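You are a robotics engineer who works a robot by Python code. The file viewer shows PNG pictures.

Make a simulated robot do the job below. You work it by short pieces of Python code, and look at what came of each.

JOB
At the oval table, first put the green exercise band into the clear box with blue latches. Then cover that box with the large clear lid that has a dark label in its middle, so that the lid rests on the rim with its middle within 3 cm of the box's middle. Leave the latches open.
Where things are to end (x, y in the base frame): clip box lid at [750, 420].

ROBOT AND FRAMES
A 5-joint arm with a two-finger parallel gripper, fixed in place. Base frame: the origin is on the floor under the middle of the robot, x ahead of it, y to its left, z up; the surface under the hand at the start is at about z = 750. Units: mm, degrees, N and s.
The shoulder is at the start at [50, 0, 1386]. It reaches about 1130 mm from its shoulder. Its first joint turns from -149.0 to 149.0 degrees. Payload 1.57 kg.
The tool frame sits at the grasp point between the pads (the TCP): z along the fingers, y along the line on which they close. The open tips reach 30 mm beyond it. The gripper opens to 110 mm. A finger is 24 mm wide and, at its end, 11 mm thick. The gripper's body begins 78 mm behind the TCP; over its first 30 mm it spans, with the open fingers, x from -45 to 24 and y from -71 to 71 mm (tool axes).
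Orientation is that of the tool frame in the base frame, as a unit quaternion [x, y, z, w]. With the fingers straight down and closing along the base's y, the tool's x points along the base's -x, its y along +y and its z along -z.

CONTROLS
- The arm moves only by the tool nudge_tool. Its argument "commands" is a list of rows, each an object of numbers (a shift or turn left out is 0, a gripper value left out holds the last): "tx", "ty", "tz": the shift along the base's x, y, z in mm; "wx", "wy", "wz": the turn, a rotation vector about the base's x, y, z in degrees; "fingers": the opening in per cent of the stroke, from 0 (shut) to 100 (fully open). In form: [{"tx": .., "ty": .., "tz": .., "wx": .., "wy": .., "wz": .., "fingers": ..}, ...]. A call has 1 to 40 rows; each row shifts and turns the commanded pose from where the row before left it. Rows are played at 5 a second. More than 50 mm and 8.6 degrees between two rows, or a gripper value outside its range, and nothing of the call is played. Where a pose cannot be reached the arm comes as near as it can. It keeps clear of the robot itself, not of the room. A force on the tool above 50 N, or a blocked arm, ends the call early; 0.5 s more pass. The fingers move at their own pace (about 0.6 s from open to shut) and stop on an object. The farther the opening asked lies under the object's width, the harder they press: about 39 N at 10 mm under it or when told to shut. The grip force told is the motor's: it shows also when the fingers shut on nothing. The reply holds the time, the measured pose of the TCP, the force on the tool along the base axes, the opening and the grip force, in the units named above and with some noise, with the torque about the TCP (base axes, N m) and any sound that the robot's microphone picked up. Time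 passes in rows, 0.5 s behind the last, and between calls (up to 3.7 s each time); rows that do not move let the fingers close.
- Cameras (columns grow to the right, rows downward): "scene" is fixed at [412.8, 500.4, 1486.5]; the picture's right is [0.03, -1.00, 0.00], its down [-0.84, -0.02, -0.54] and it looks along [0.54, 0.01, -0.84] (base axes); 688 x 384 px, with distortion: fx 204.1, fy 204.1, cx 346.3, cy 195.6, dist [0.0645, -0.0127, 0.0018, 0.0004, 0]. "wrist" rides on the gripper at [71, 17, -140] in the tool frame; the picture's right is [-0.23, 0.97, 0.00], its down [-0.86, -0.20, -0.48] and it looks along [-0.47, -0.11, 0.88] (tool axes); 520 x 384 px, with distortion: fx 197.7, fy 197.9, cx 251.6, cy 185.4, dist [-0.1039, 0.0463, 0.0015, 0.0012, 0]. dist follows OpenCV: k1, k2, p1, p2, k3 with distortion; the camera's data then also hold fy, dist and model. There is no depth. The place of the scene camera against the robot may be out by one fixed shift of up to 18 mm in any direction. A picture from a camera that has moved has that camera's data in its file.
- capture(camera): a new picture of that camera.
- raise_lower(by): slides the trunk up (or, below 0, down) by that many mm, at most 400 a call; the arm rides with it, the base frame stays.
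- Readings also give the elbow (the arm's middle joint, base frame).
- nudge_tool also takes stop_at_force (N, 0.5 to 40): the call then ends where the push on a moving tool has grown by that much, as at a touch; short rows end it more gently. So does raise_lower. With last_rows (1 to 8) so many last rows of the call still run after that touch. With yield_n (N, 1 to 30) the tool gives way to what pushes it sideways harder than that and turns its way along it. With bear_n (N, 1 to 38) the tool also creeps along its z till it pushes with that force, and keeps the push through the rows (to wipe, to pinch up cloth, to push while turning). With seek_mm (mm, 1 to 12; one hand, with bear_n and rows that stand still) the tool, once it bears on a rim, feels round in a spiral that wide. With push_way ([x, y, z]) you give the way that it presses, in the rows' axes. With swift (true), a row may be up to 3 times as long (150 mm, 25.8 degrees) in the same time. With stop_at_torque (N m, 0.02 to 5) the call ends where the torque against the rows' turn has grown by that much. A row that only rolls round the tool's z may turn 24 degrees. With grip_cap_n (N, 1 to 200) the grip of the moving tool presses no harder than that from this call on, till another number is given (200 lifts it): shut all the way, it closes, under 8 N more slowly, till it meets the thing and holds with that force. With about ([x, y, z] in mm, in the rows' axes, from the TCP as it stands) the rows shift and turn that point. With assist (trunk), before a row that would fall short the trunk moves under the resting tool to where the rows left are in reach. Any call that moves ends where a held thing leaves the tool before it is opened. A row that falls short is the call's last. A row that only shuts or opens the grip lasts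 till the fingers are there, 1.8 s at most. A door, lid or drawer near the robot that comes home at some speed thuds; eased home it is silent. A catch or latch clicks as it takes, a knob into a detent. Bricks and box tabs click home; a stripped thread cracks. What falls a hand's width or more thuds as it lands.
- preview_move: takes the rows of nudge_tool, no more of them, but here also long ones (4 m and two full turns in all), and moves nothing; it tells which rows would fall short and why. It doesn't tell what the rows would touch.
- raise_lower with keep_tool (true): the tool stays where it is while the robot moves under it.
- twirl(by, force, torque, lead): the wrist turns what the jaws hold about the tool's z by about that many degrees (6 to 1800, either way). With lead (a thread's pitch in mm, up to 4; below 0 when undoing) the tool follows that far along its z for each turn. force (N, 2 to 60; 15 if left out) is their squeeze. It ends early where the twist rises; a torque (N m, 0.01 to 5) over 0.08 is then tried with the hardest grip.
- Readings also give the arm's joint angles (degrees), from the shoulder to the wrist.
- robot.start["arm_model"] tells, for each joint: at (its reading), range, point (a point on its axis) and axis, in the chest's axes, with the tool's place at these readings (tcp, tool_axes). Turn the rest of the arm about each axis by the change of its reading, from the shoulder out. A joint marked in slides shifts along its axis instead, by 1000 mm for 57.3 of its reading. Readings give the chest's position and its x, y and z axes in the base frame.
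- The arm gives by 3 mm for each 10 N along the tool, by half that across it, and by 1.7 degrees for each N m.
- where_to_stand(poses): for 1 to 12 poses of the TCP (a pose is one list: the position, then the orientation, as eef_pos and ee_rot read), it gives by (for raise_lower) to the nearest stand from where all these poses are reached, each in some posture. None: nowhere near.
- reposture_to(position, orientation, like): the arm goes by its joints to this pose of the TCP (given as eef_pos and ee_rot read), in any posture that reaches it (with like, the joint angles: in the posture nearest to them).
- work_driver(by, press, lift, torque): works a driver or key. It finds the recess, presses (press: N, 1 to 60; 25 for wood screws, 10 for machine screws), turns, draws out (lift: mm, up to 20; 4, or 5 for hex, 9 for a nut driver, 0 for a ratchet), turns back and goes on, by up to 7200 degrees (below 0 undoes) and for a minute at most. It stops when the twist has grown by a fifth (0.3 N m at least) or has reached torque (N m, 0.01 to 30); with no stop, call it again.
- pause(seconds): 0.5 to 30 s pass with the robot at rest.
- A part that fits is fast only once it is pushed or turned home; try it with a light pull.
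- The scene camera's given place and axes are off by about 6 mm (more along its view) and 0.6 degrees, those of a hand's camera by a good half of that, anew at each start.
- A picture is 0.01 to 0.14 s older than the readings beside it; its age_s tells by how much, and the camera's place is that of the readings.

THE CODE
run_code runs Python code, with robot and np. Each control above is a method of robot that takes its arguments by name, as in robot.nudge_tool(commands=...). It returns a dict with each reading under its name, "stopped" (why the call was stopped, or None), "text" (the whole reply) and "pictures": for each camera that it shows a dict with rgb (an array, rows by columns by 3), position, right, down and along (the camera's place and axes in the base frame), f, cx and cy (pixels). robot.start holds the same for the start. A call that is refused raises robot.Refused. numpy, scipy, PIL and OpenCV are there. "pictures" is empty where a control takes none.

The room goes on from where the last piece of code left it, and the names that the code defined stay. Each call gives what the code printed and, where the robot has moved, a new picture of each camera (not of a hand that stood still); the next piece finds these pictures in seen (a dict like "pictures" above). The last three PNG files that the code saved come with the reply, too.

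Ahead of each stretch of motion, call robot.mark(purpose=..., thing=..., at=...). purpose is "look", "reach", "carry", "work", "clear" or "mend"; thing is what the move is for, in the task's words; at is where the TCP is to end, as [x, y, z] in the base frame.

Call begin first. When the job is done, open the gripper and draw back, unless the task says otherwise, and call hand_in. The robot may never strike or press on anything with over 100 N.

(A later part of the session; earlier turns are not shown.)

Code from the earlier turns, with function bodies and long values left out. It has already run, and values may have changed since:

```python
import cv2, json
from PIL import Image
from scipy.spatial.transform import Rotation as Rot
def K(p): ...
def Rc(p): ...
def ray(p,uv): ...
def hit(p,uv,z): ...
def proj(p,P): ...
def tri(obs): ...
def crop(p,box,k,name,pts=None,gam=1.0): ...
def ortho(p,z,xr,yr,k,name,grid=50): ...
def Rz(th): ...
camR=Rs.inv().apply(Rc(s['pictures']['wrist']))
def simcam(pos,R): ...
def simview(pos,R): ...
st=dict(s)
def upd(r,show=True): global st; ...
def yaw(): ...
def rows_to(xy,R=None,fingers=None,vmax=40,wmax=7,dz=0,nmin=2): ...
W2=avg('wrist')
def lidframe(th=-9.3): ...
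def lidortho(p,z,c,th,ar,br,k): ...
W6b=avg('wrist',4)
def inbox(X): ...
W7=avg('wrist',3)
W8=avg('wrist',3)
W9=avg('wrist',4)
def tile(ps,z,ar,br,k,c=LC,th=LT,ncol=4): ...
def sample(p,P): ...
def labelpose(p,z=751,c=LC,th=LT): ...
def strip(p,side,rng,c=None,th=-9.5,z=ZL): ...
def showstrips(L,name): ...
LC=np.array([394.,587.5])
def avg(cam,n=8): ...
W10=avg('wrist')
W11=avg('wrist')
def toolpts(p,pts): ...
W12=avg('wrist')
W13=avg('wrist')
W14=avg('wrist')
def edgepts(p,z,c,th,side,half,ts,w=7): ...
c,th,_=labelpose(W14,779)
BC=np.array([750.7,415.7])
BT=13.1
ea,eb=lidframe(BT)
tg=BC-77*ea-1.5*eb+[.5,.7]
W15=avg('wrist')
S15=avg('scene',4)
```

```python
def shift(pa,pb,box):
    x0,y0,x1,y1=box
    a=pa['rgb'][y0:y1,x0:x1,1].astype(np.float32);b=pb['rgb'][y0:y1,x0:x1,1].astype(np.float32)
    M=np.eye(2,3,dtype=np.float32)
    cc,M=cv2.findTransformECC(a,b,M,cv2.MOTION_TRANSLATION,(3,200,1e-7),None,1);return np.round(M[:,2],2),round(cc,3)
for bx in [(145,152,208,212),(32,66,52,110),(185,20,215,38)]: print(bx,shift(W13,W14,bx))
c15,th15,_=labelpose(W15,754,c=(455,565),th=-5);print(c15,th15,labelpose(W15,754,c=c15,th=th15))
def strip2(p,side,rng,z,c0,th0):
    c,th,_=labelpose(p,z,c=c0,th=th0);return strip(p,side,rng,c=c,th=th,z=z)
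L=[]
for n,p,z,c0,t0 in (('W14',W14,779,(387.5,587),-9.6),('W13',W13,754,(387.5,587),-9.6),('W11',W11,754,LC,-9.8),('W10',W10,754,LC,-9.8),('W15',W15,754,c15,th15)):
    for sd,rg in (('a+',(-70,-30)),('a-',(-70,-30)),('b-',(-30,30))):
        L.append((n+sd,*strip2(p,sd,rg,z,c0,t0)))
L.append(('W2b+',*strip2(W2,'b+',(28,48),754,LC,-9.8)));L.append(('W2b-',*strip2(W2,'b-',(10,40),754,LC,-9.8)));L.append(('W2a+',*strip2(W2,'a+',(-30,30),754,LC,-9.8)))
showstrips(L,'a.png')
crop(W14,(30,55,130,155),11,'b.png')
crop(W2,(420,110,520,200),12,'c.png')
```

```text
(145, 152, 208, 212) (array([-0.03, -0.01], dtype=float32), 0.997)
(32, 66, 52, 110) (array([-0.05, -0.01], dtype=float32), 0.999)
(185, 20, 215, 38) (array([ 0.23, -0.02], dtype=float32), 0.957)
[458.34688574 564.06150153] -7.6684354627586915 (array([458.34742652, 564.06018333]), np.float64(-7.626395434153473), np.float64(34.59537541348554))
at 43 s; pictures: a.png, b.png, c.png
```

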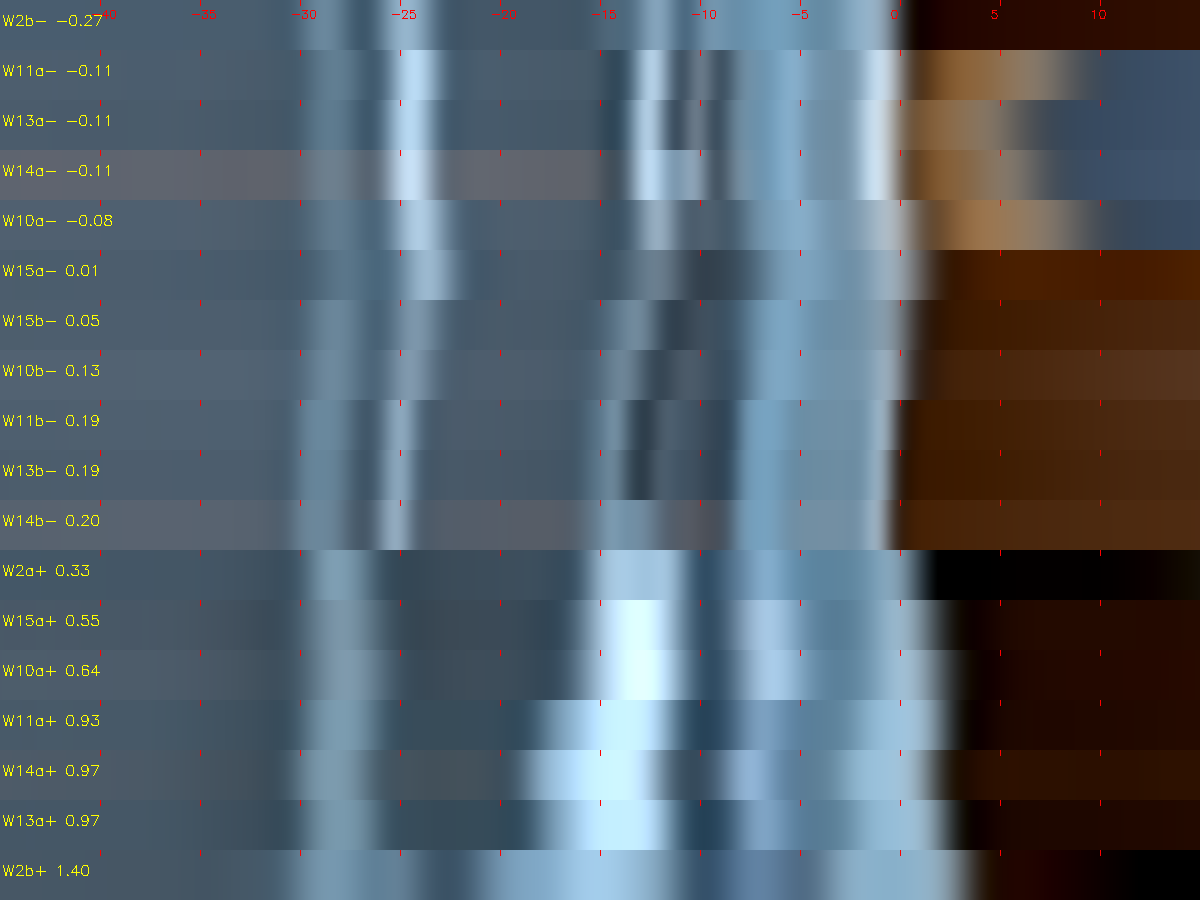

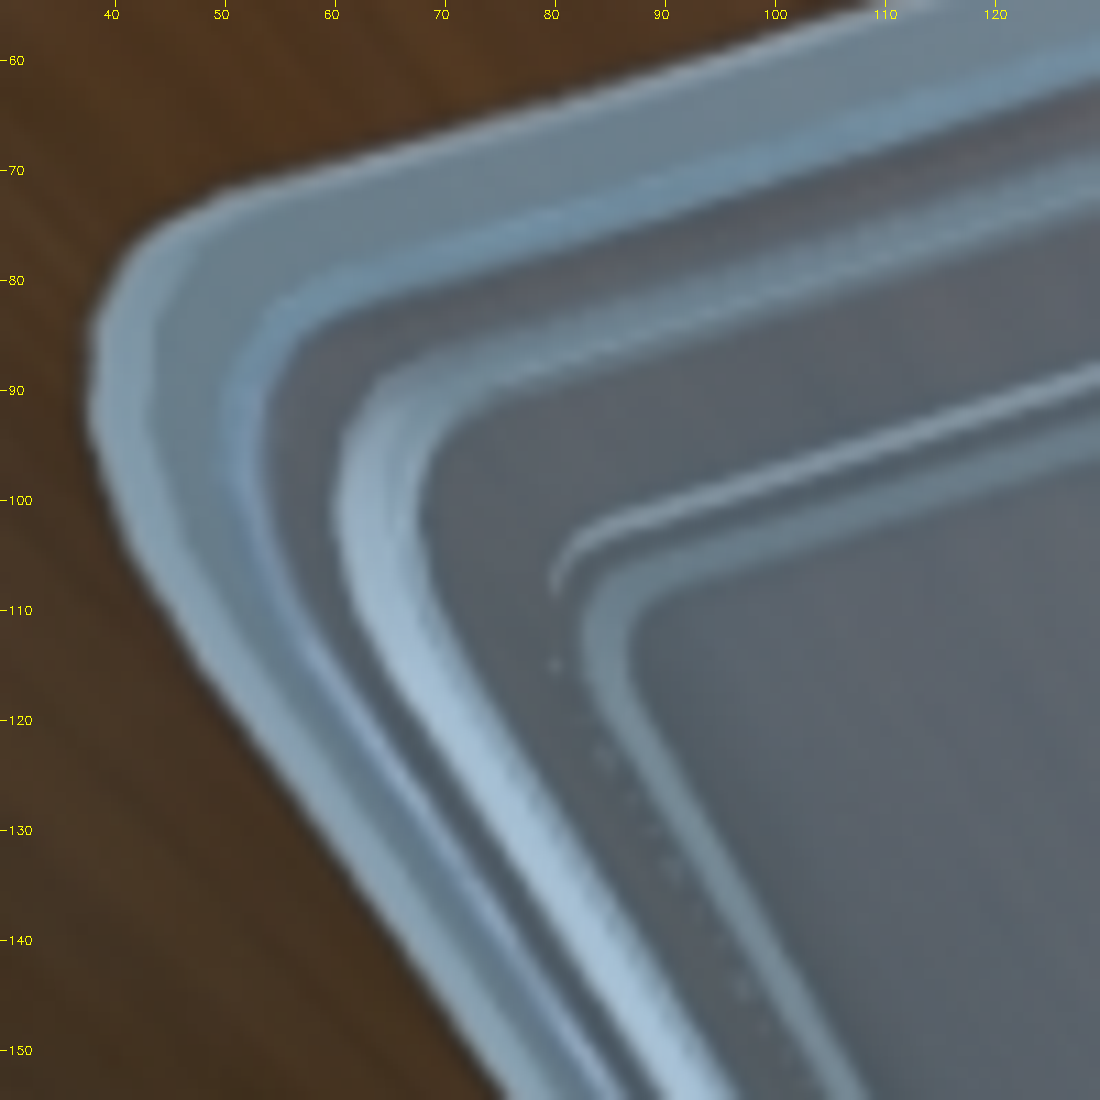

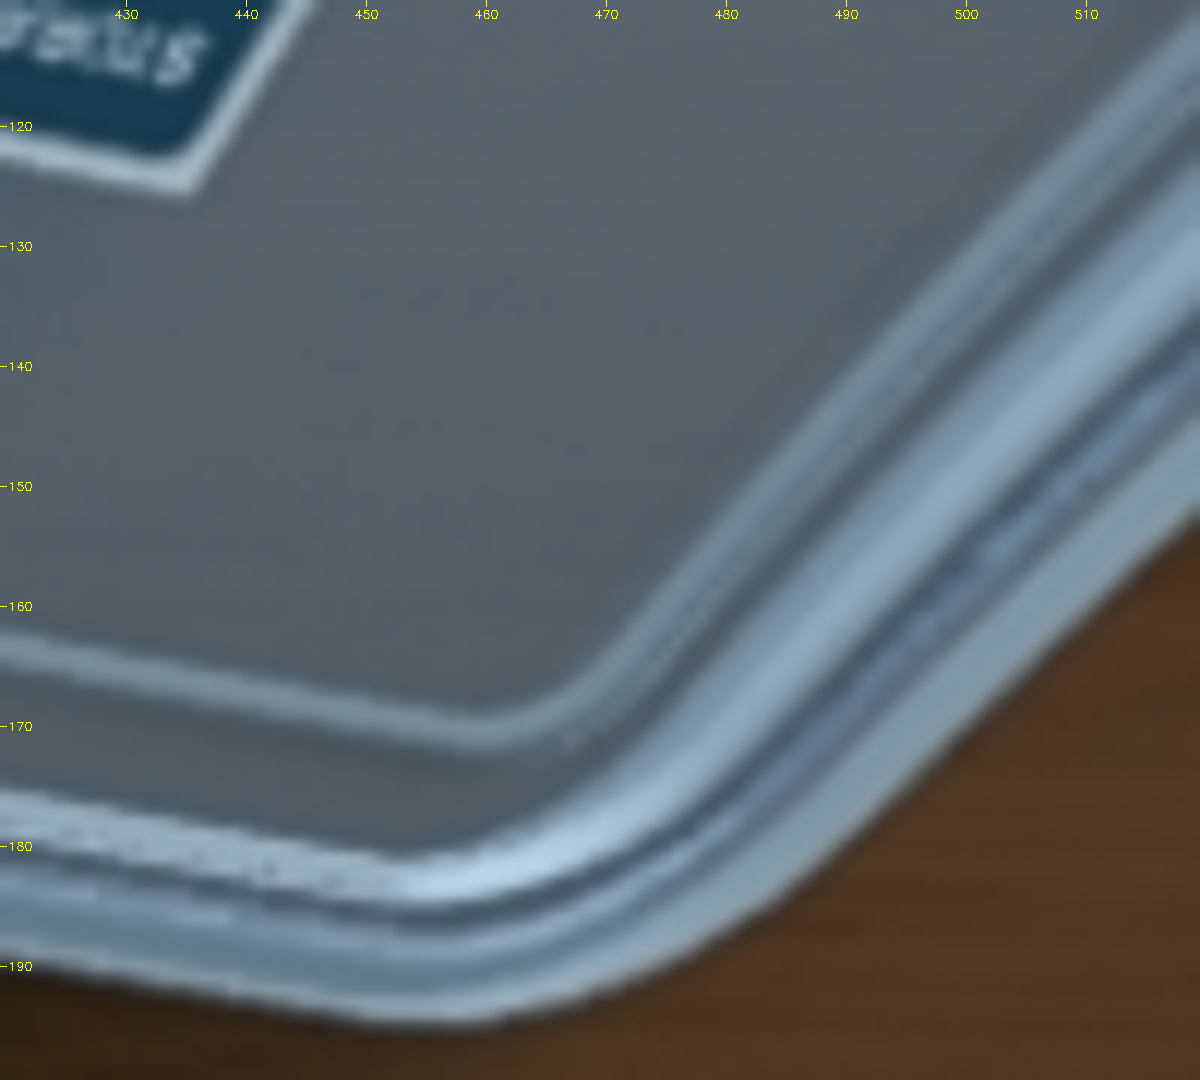

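```python
print([ (sd,edgepts(W15,756,c15,-7.6,sd,h,ts)) for sd,h,ts in (('a+',84,(-80,-40,0,40,80)),('a-',84,(-80,-40,0,30)),('b-',116,(-50,0,50)))])
LC=c15+[-1,0];LT=-7.4;e1,e2=lidframe(LT)
g=LC-81.5*e1+[1,0.5]
robot.mark(purpose='mend',thing='large clear lid',at=[float(g[0]),float(g[1]),785])
upd(robot.nudge_tool(commands=rows_to(g,Rz(90+LT),fingers=14,nmin=3)))
upd(robot.raise_lower(by=-82))
W16=avg('wrist');st16=dict(st)
T=toolpts(W16,[[0,0,0]])[0];c,th,_=labelpose(W16,754,c=LC,th=LT);print(T,c,th,yaw(),(T[:2]-c)@e1,(T[:2]-c)@e2)
print([ (sd,edgepts(W16,756,c,LT,sd,h,ts)) for sd,h,ts in (('a+',84,(-80,-40,0,40)),('a-',84,(-80,-60,-40,-20)),('b-',116,(-50,0,50)))])
crop(W16,(195,100,305,200),11,'a.png')
```

```text
[('a+', [83.1, 83.5, 83.5, 84.0, 84.1]), ('a-', [83.5, 83.8, 83.9, 83.8]), ('b-', [115.1, 115.2, 115.2])]
t: 44.1 | eef_pos: [379.4, 576.6, 875.4] | ee_rot: [-0.661, 0.751, 0.0, -0.002] | wrist_force: [0.4, 0.1, 0.0] | torque: [-0.01, -0.01, 0.03] | grip_width: 15.2 | gripper_force: 0.0 | joint angles: [-60.3, 0.0, 0.0, 8.2, 0.1, -90.1, -22.4] | elbow: [329.9, 487.6, 1114.9] | joints allow a turn about the tool's z of: [190.0, -150.0] | trunk travel left (down, up): [-609.0, 361.0] | chest position: [-0.6, -0.4, 1113.8] | chest axes: [[1.0, 0.0, 0.0001], [0.0, 1.0, 0.0], [-0.0001, 0.0, 1.0]] | STOP: None
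t: 45.6 | eef_pos: [378.4, 576.3, 793.3] | ee_rot: [-0.661, 0.751, 0.001, -0.001] | wrist_force: [0.2, -0.2, 0.0] | torque: [0.01, 0.0, 0.0] | grip_width: 15.2 | gripper_force: 0.1 | joint angles: [-60.3, 0.0, 0.0, 8.2, 0.1, -90.1, -22.4] | elbow: [330.4, 487.2, 1033.1] | trunk travel left (down, up): [-527.0, 443.0] | chest position: [-0.7, 0.9, 1031.3] | chest axes: [[1.0, 0.0, 0.0], [0.0, 1.0, -0.0001], [0.0, 0.0001, 1.0]] | STOP: None
[376.15505501 575.04709747 794.07587693] [457.11983518 564.23219865] -8.122628329815663 [8.27058582e+01 1.61654128e-01 1.03037607e-02] -81.68334901754086 0.2969161180462662
[('a+', [82.0, 82.5, 83.1, 83.7]), ('a-', [83.7, 83.7, 83.5, 83.4]), ('b-', [113.6, 114.1, 114.3])]
at 46 s; pictures: scene, wrist, a.png
```

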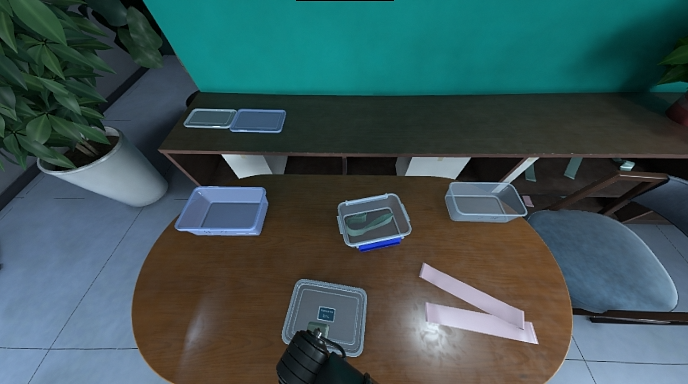

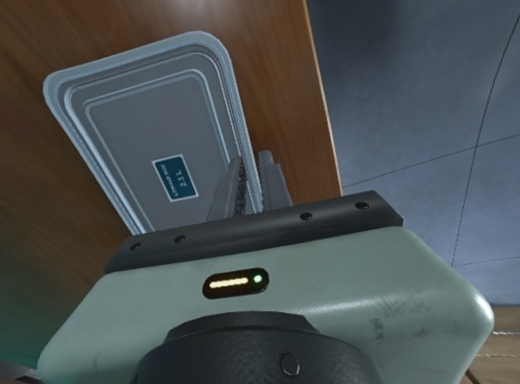

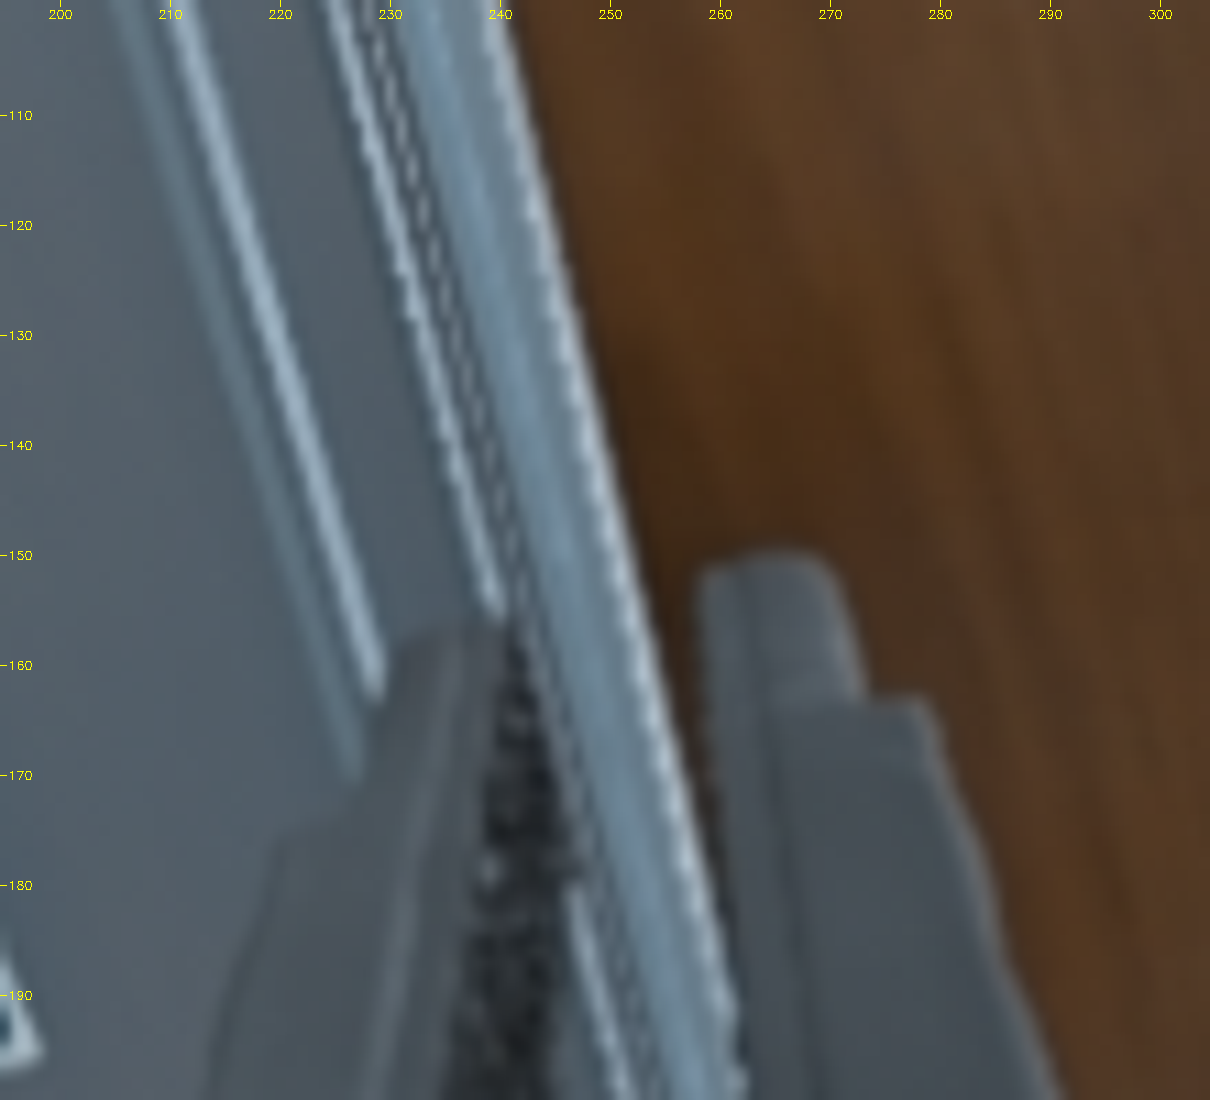

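```python
upd(robot.raise_lower(by=-14,stop_at_force=4))
W17=avg('wrist');st17=dict(st)
print(toolpts(W17,[[0,0,0]]))
def handcam(p):
    q=simcam([0,0,30.],Rz(90));q['rgb']=p['rgb'];return q   # frame: tips at z=0, +x towards the lid's middle
def lidinhand(p):
    q=handcam(p);c,th,sz=labelpose(q,0,c=(79,1),th=0)
    ap=edgepts(q,2,(0,0),0,'a+',c[0]+82,(-80,-60,-40,-20,0,20));am=edgepts(q,2,(0,0),0,'a-',83-c[0],(-80,-60,-40,-25),w=3);bm=edgepts(q,2,c,0,'b-',114,(-50,0,50))
    print('label',np.round(c,2),round(th,2),round(sz,2),'far',ap,'near',am,'width',round(np.mean(ap[:4])+np.mean(am),2),'b-',bm)
for p in (W12,W13,W14,W17): lidinhand(p)
crop(W17,(195,100,305,200),11,'a.png')
```

```text
t: 46.9 | eef_pos: [377.5, 576.4, 787.1] | ee_rot: [-0.66, 0.751, 0.0, 0.001] | wrist_force: [-0.1, 0.9, 6.8] | torque: [-0.04, -0.04, 0.01] | grip_width: 15.3 | gripper_force: 0.4 | joint angles: [-60.4, 0.0, 0.0, 8.2, 0.0, -90.0, -22.3] | elbow: [328.7, 487.9, 1025.6] | trunk travel left (down, up): [-520.0, 450.0] | chest position: [-0.2, -0.7, 1025.7] | chest axes: [[1.0, 0.0, 0.0003], [0.0, 1.0, 0.0002], [-0.0003, -0.0002, 1.0]] | stopped: the force on the tool changed by as much as was asked; the commanded pose is now the measured one | STOP: the force on the tool changed by as much as was asked; the commanded pose is now the measured one
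[[376.62934688 575.36455712 786.81553042]]
label [79.79  0.82] -0.58 34.76 far [161.5, 161.7, 162.1, 162.1, 162.4, 162.5] near [3.0, 3.1, 3.0, 3.0] width 164.88 b- [113.1, 113.3, 113.4]
label [76.57  1.1 ] -0.13 34.71 far [158.6, 158.7, 158.8, 158.9, 158.9, 159.0] near [5.8, 8.6, 6.0, 6.0] width 165.35 b- [113.3, 113.3, 113.2]
label [76.58  1.14] -0.02 34.82 far [158.6, 158.7, 158.8, 159.0, 158.9, 159.0] near [5.9, 5.7, 6.0, 6.0] width 164.68 b- [113.4, 113.4, 113.2]
label [79.82 -1.54] -0.75 34.21 far [160.1, 160.3, 160.7, 160.9, 161.3, 161.5] near [2.1, 2.1, 2.0, 1.9] width 162.52 b- [111.3, 111.7, 111.9]
at 47 s; pictures: scene, wrist, a.png
```

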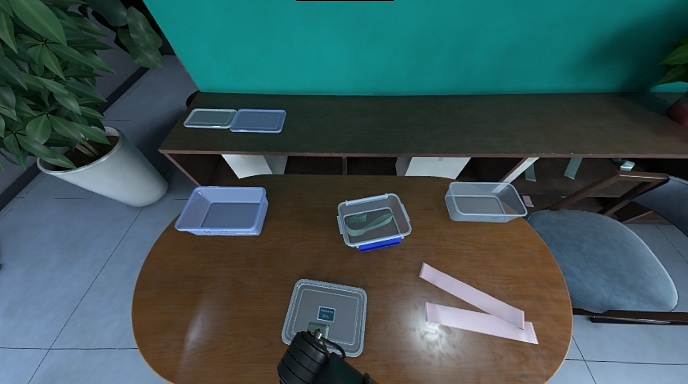

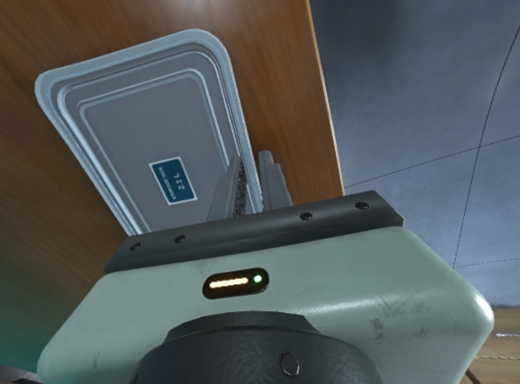

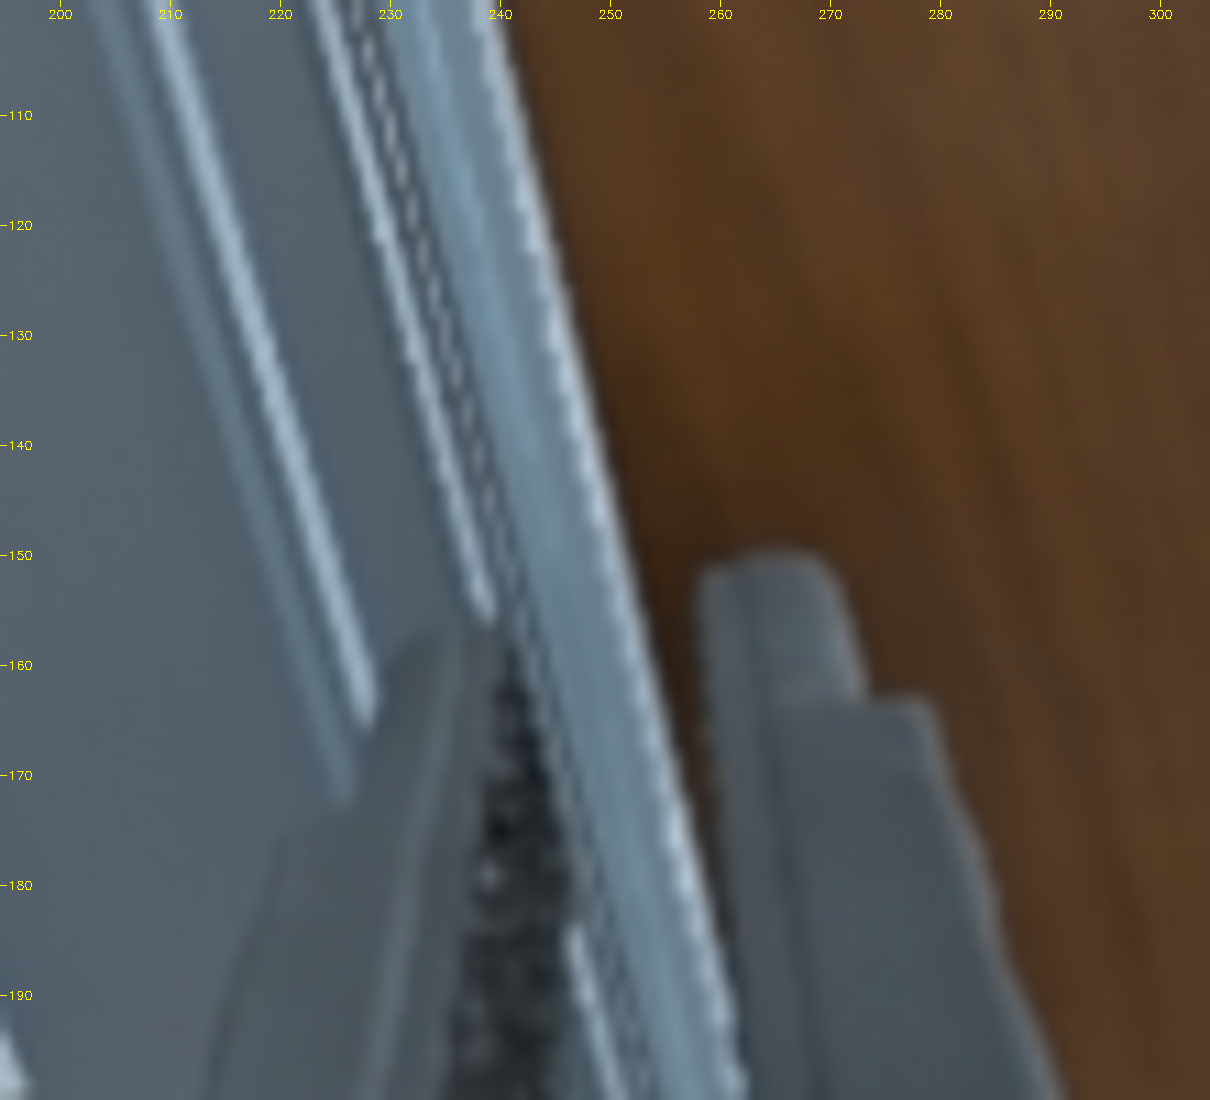

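```python
LW=238.
def rows_to(xy,R=None,fingers=None,vmax=40,wmax=7,nmin=2):
    d=np.array(xy,float)-np.array(st['eef_pos'][:2]);Rn=Rot.from_quat(st['ee_rot'])
    w=np.zeros(3) if R is None else (R*Rn.inv()).as_rotvec(degrees=True)
    n=int(max(nmin,np.ceil(1.5*np.linalg.norm(d)/vmax),np.ceil(1.5*np.linalg.norm(w)/wmax)))
    t=np.linspace(0,1,n+1);F=3*t**2-2*t**3;f=np.diff(F)
    dz=np.diff([LW*(Rot.from_rotvec(w*a,degrees=True)*Rn).apply([0,0,1])[2] for a in F])
    rows=[dict(tx=float(d[0]*a),ty=float(d[1]*a),tz=float(z),wx=float(w[0]*a),wy=float(w[1]*a),wz=float(w[2]*a)) for a,z in zip(f,dz)]
    if fingers is not None: rows[0]['fingers']=fingers
    return rows
def Rtilt(th,phi): return Rot.from_euler('z',th,degrees=True)*Rot.from_euler('y',-phi,degrees=True)*Rz(90)
LT=-8.0;e1,e2=lidframe(LT)
robot.mark(purpose='mend',thing='large clear lid',at=[377,576,783])
upd(robot.raise_lower(by=4))
rows=rows_to(np.array(st['eef_pos'][:2])-0.5*e1,Rtilt(LT,8),fingers=17.3,nmin=4)
pv=robot.preview_move(commands=rows)['text'];print(pv)
if pv.startswith('every'): upd(robot.nudge_tool(commands=rows))
W18=avg('wrist')
def fingercheck(p,c0,th0):
    w=st['grip_width']/2
    c,th,_=labelpose(p,754,c=c0,th=th0);f1,f2=lidframe(th)
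    near=np.mean(edgepts(p,756.5,c,th,'a-',83,(-60,-45,-30),w=3))
    for y in (-w,w,w+11):
        T=toolpts(p,[[0,y-0.55,30]])[0];print('tip y',round(y,1),'r',round(-(T[:2]-c)@f1-near,1),'b',round((T[:2]-c)@f2,1),'z',round(T[2],1))
    print(c,th,near)
fingercheck(W18,LC,LT)
crop(W18,(195,100,305,200),11,'a.png')
```

```text
t: 47.4 | eef_pos: [378.1, 576.7, 790.8] | ee_rot: [-0.661, 0.75, 0.001, -0.001] | wrist_force: [0.5, -0.2, -0.1] | torque: [-0.02, 0.03, -0.02] | grip_width: 15.2 | gripper_force: 0.1 | joint angles: [-60.3, 0.0, 0.0, 8.2, 0.1, -90.1, -22.4] | elbow: [328.2, 493.8, 1027.6] | trunk travel left (down, up): [-524.0, 446.0] | chest position: [-0.4, 0.9, 1029.2] | chest axes: [[1.0, 0.0, 0.0001], [0.0, 1.0, 0.0], [-0.0001, 0.0, 1.0]] | STOP: None
every row is in reach
t: 48.7 | eef_pos: [377.0, 576.6, 793.7] | ee_rot: [-0.654, 0.753, -0.054, 0.046] | wrist_force: [0.3, 0.5, 0.8] | torque: [0.0, -0.03, 0.02] | grip_width: 18.9 | gripper_force: 0.1 | joint angles: [-63.1, 0.0, 0.0, 7.6, -7.7, -87.4, -18.6] | elbow: [302.1, 491.8, 1025.6] | joints allow a turn about the tool's z of: [190.0, -150.0] | trunk travel left (down, up): [-524.0, 446.0] | chest position: [-0.3, 0.9, 1028.9] | chest axes: [[1.0, 0.0, 0.0], [0.0, 1.0, 0.0], [0.0, 0.0, 1.0]] | STOP: None
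tip y -9.4 r -15.6 b -0.4 z 765.1
tip y 9.4 r 3.1 b -0.3 z 762.4
tip y 20.4 r 14.0 b -0.2 z 760.9
[457.87274707 563.81086029] -7.5452788801580715 84.06666666666666
at 49 s; pictures: scene, wrist, a.png
```

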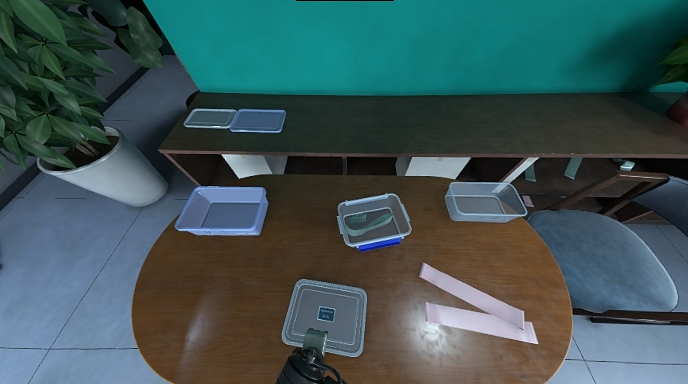

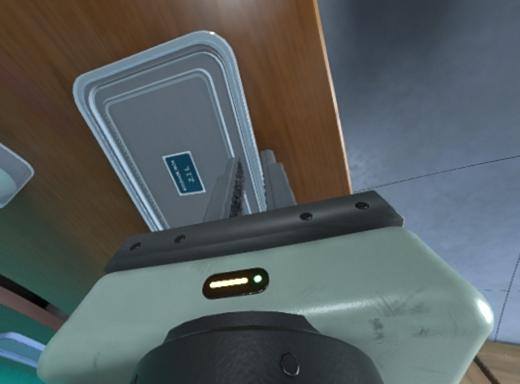

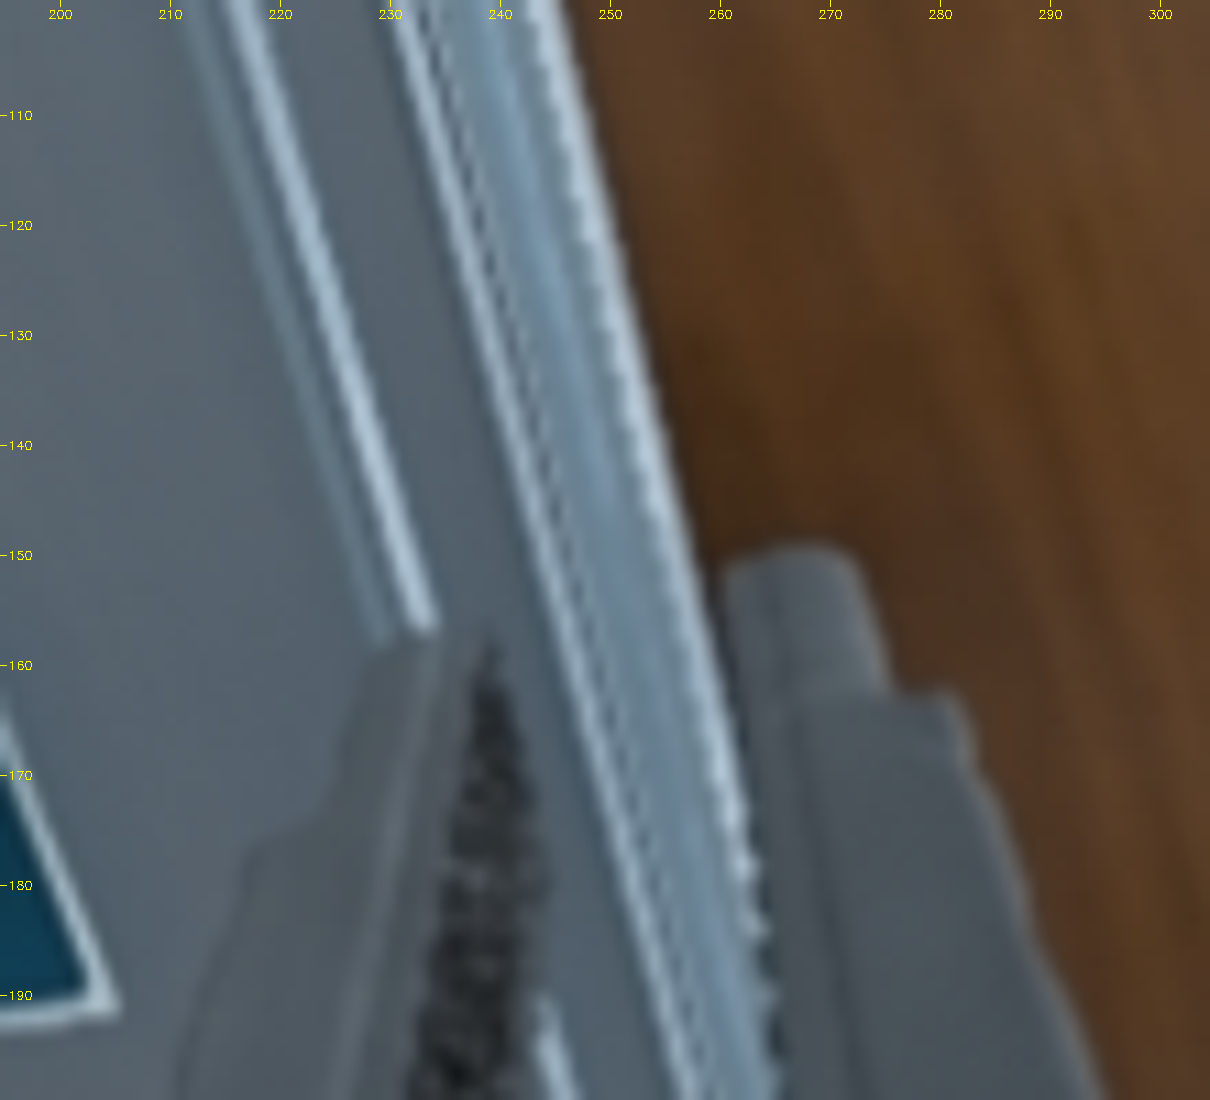

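```python
upd(robot.raise_lower(by=-16,stop_at_force=3))
W19=avg('wrist')
fingercheck(W19,LC,LT)
def handcam(p):
    R=Rot.from_matrix(Rc(p).T@camR);xa=R.apply([1,0,0]);th=np.degrees(np.arctan2(xa[0],-xa[1]))
    Rl=Rot.from_euler('z',-th,degrees=True)*R
    q=simcam(-Rl.apply([0,0,30.]),Rl);q['rgb']=p['rgb'];return q
for p in (W12,W14,W17,W19): lidinhand(p)
crop(W19,(195,100,305,200),11,'a.png')
```

```text
t: 50.2 | eef_pos: [377.9, 577.4, 782.9] | ee_rot: [-0.654, 0.753, -0.054, 0.047] | wrist_force: [0.1, 0.1, 3.9] | torque: [0.02, -0.08, -0.01] | grip_width: 19.1 | gripper_force: 0.2 | joint angles: [-63.2, 0.0, 0.0, 7.5, -7.8, -87.3, -18.6] | elbow: [300.7, 492.9, 1019.5] | trunk travel left (down, up): [-514.0, 456.0] | chest position: [0.0, -0.6, 1018.6] | chest axes: [[1.0, 0.0, 0.0002], [0.0, 1.0, 0.0002], [-0.0002, -0.0002, 1.0]] | stopped: the force on the tool changed by as much as was asked; the commanded pose is now the measured one | STOP: the force on the tool changed by as much as was asked; the commanded pose is now the measured one
tip y -9.6 r -15.4 b -0.5 z 754.3
tip y 9.6 r 3.5 b -0.4 z 751.6
tip y 20.6 r 14.4 b -0.4 z 750.0
[457.13802602 564.06205894] -8.011226744065054 83.43333333333334
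label [79.76  0.79] -0.46 34.73 far [161.7, 161.8, 162.0, 162.1, 162.3, 162.4] near [2.9, 3.0, 3.0, 2.9] width 164.85 b- [113.1, 113.3, 113.4]
label [76.47  1.02] 0.09 34.72 far [158.4, 158.4, 158.5, 158.5, 158.5, 158.6] near [5.8, 5.7, 6.0, 6.0] width 164.32 b- [113.3, 113.3, 113.1]
label [79.87 -1.51] -0.53 34.21 far [160.6, 160.7, 161.2, 161.1, 161.5, 161.6] near [2.1, 2.1, 2.0, 1.8] width 162.9 b- [111.4, 111.8, 112.1]
label [78.8   1.13] 0.08 34.95 far [162.7, 162.7, 162.7, 162.5, 162.6, 162.6] near [4.7, 4.9, 5.0, 5.1] width 167.58 b- [114.8, 114.5, 114.2]
at 50 s; pictures: scene, wrist, a.png
```

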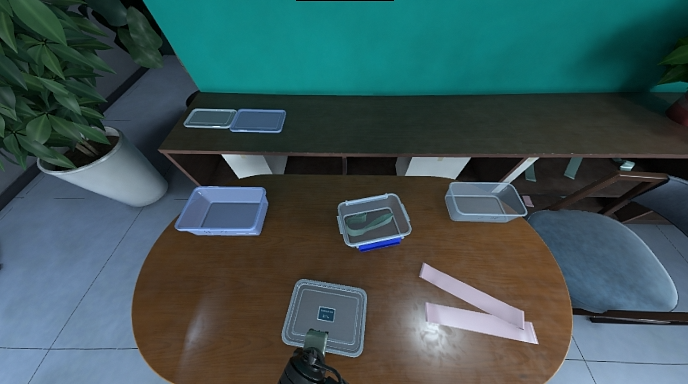

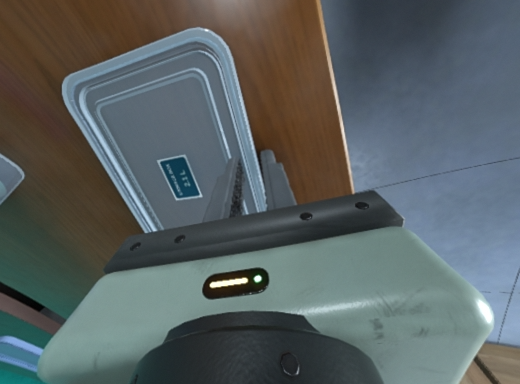

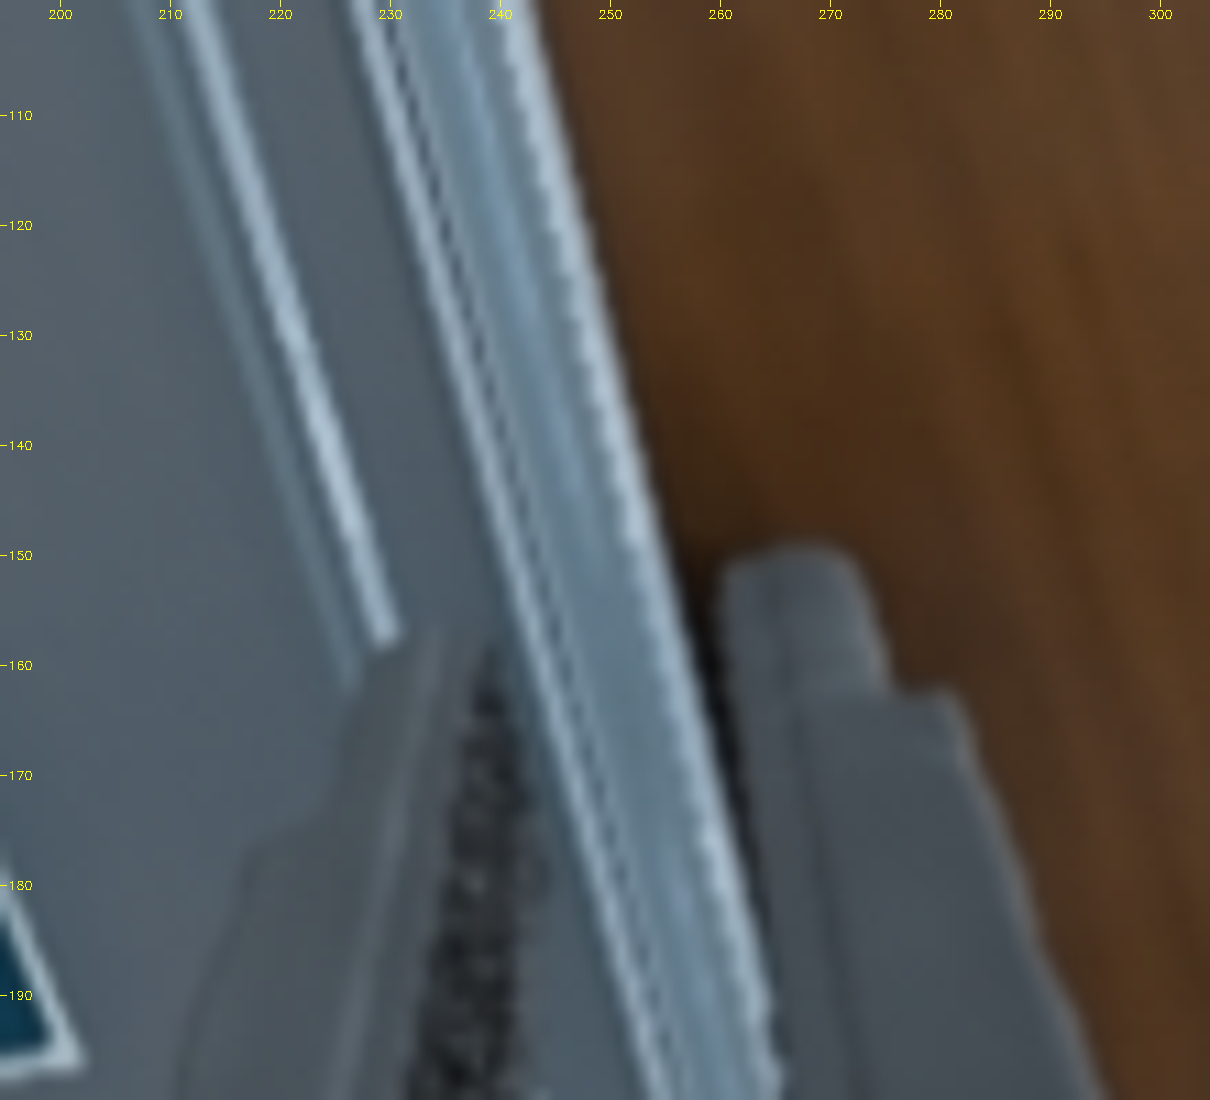

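```python
upd(robot.nudge_tool(commands=[{'fingers':0},{},{}],grip_cap_n=30))
W20=avg('wrist',4);lidinhand(W20)
if 11<st['grip_width']<16:
    tg=BC-81*ea
    robot.mark(purpose='carry',thing='large clear lid',at=[float(tg[0]),float(tg[1]),852])
    upd(robot.raise_lower(by=16))
    W21=avg('wrist',4);lidinhand(W21)
    print(shift(W20,W21,(150,148,212,206)),shift(W20,W21,(56,66,82,110)))
    crop(W21,(195,100,305,200),11,'a.png')
```

```text
t: 51.3 | eef_pos: [377.6, 577.8, 783.3] | ee_rot: [-0.655, 0.752, -0.054, 0.048] | wrist_force: [0.0, -0.4, 1.2] | mean force: [0.5, 0.29, 3.44] | torque: [-0.02, 0.03, 0.04] | grip_width: 12.7 | gripper_force: 25.5 | joint angles: [-63.2, 0.0, 0.0, 7.5, -7.8, -87.4, -18.7] | elbow: [299.5, 493.0, 1018.6] | joints allow a turn about the tool's z of: [190.0, -150.0] | trunk travel left (down, up): [-514.0, 456.0] | chest position: [-0.3, 0.6, 1019.7] | chest axes: [[1.0, 0.0, 0.0], [0.0, 1.0, 0.0], [0.0, 0.0, 1.0]] | STOP: None
label [77.46  0.81] 0.12 34.87 far [161.3, 161.2, 161.1, 161.0, 161.0, 160.9] near [5.9, 6.1, 6.2, 6.2] width 167.25 b- [114.4, 114.2, 114.0]
t: 52.1 | eef_pos: [378.2, 577.2, 801.7] | ee_rot: [-0.655, 0.752, -0.053, 0.047] | wrist_force: [-0.8, -0.2, 0.0] | torque: [0.0, 0.04, -0.01] | grip_width: 12.7 | gripper_force: 25.5 | joint angles: [-63.2, 0.0, 0.0, 7.5, -7.7, -87.4, -18.7] | elbow: [298.7, 490.8, 1034.8] | trunk travel left (down, up): [-530.0, 440.0] | chest position: [0.4, 0.6, 1036.0] | chest axes: [[1.0, 0.0, 0.0], [0.0, 1.0, 0.0], [0.0, 0.0, 1.0]] | STOP: None
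label [77.4   0.79] -0.14 34.92 far [160.6, 160.5, 160.6, 160.8, 160.8, 160.7] near [6.0, 6.2, 6.3, 6.3] width 166.82 b- [114.2, 114.1, 113.9]
(array([-0.02, -0.02], dtype=float32), 0.998) (array([ 0.  , -0.04], dtype=float32), 0.995)
at 52 s; pictures: scene, wrist, a.png
```

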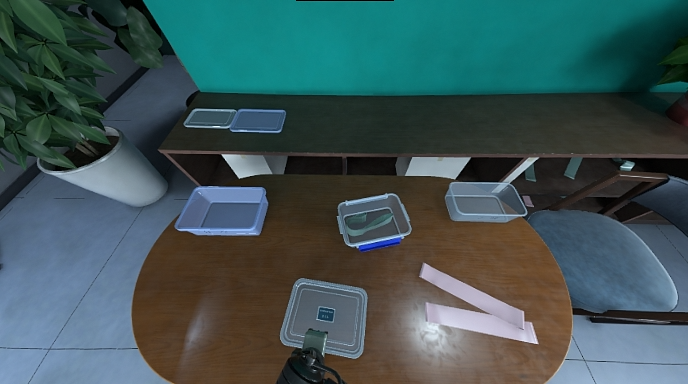

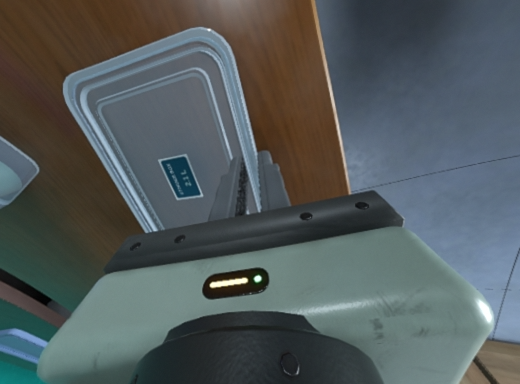

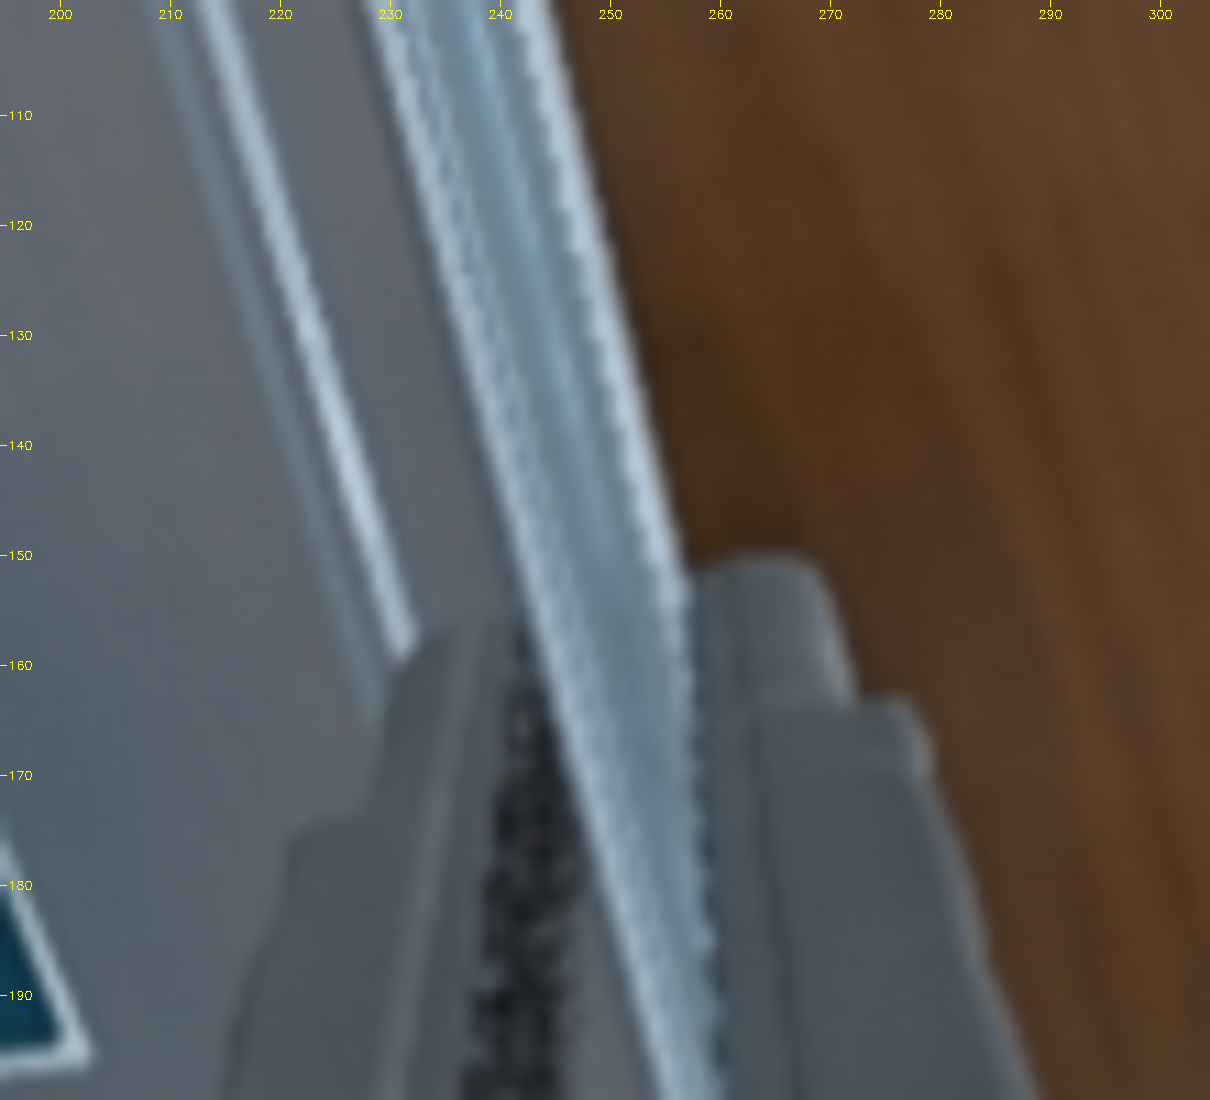

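```python
wp=BC-291.5*ea+70*eb
rows=rows_to(wp,Rtilt(BT,8),vmax=22)
pv=robot.preview_move(commands=rows)['text'];print(len(rows),pv)
if pv.startswith('every'): upd(robot.nudge_tool(commands=rows))
W22=avg('wrist',4)
if st['grip_width']>10:
    lidinhand(W22);print(shift(W20,W22,(150,148,212,206)))
crop(W22,(0,0,300,250),5,'a.png')
```

```text
12 every row is in reach
t: 54.9 | eef_pos: [450.2, 417.2, 799.1] | ee_rot: [0.78, -0.622, 0.044, -0.053] | wrist_force: [0.0, -0.9, -0.5] | torque: [0.0, 0.05, -0.01] | grip_width: 12.7 | gripper_force: 25.3 | joint angles: [-48.0, 0.0, 0.0, 1.8, -4.6, -83.6, -54.5] | elbow: [349.3, 335.6, 1032.2] | joints allow a turn about the tool's z of: [220.0, -110.0] | trunk travel left (down, up): [-530.0, 440.0] | chest position: [-0.4, -0.0, 1034.8] | chest axes: [[1.0, 0.0, 0.0], [0.0, 1.0, -0.0001], [0.0, 0.0001, 1.0]] | STOP: None
label [77.1   0.57] 0.14 34.58 far [159.5, 159.7, 159.8, 159.6, 159.6, 159.8] near [6.1, 6.2, 6.3, 6.4] width 165.9 b- [114.0, 113.9, 113.7]
(array([-0.04, -0.11], dtype=float32), 0.976)
at 55 s; pictures: scene, wrist, a.png
```

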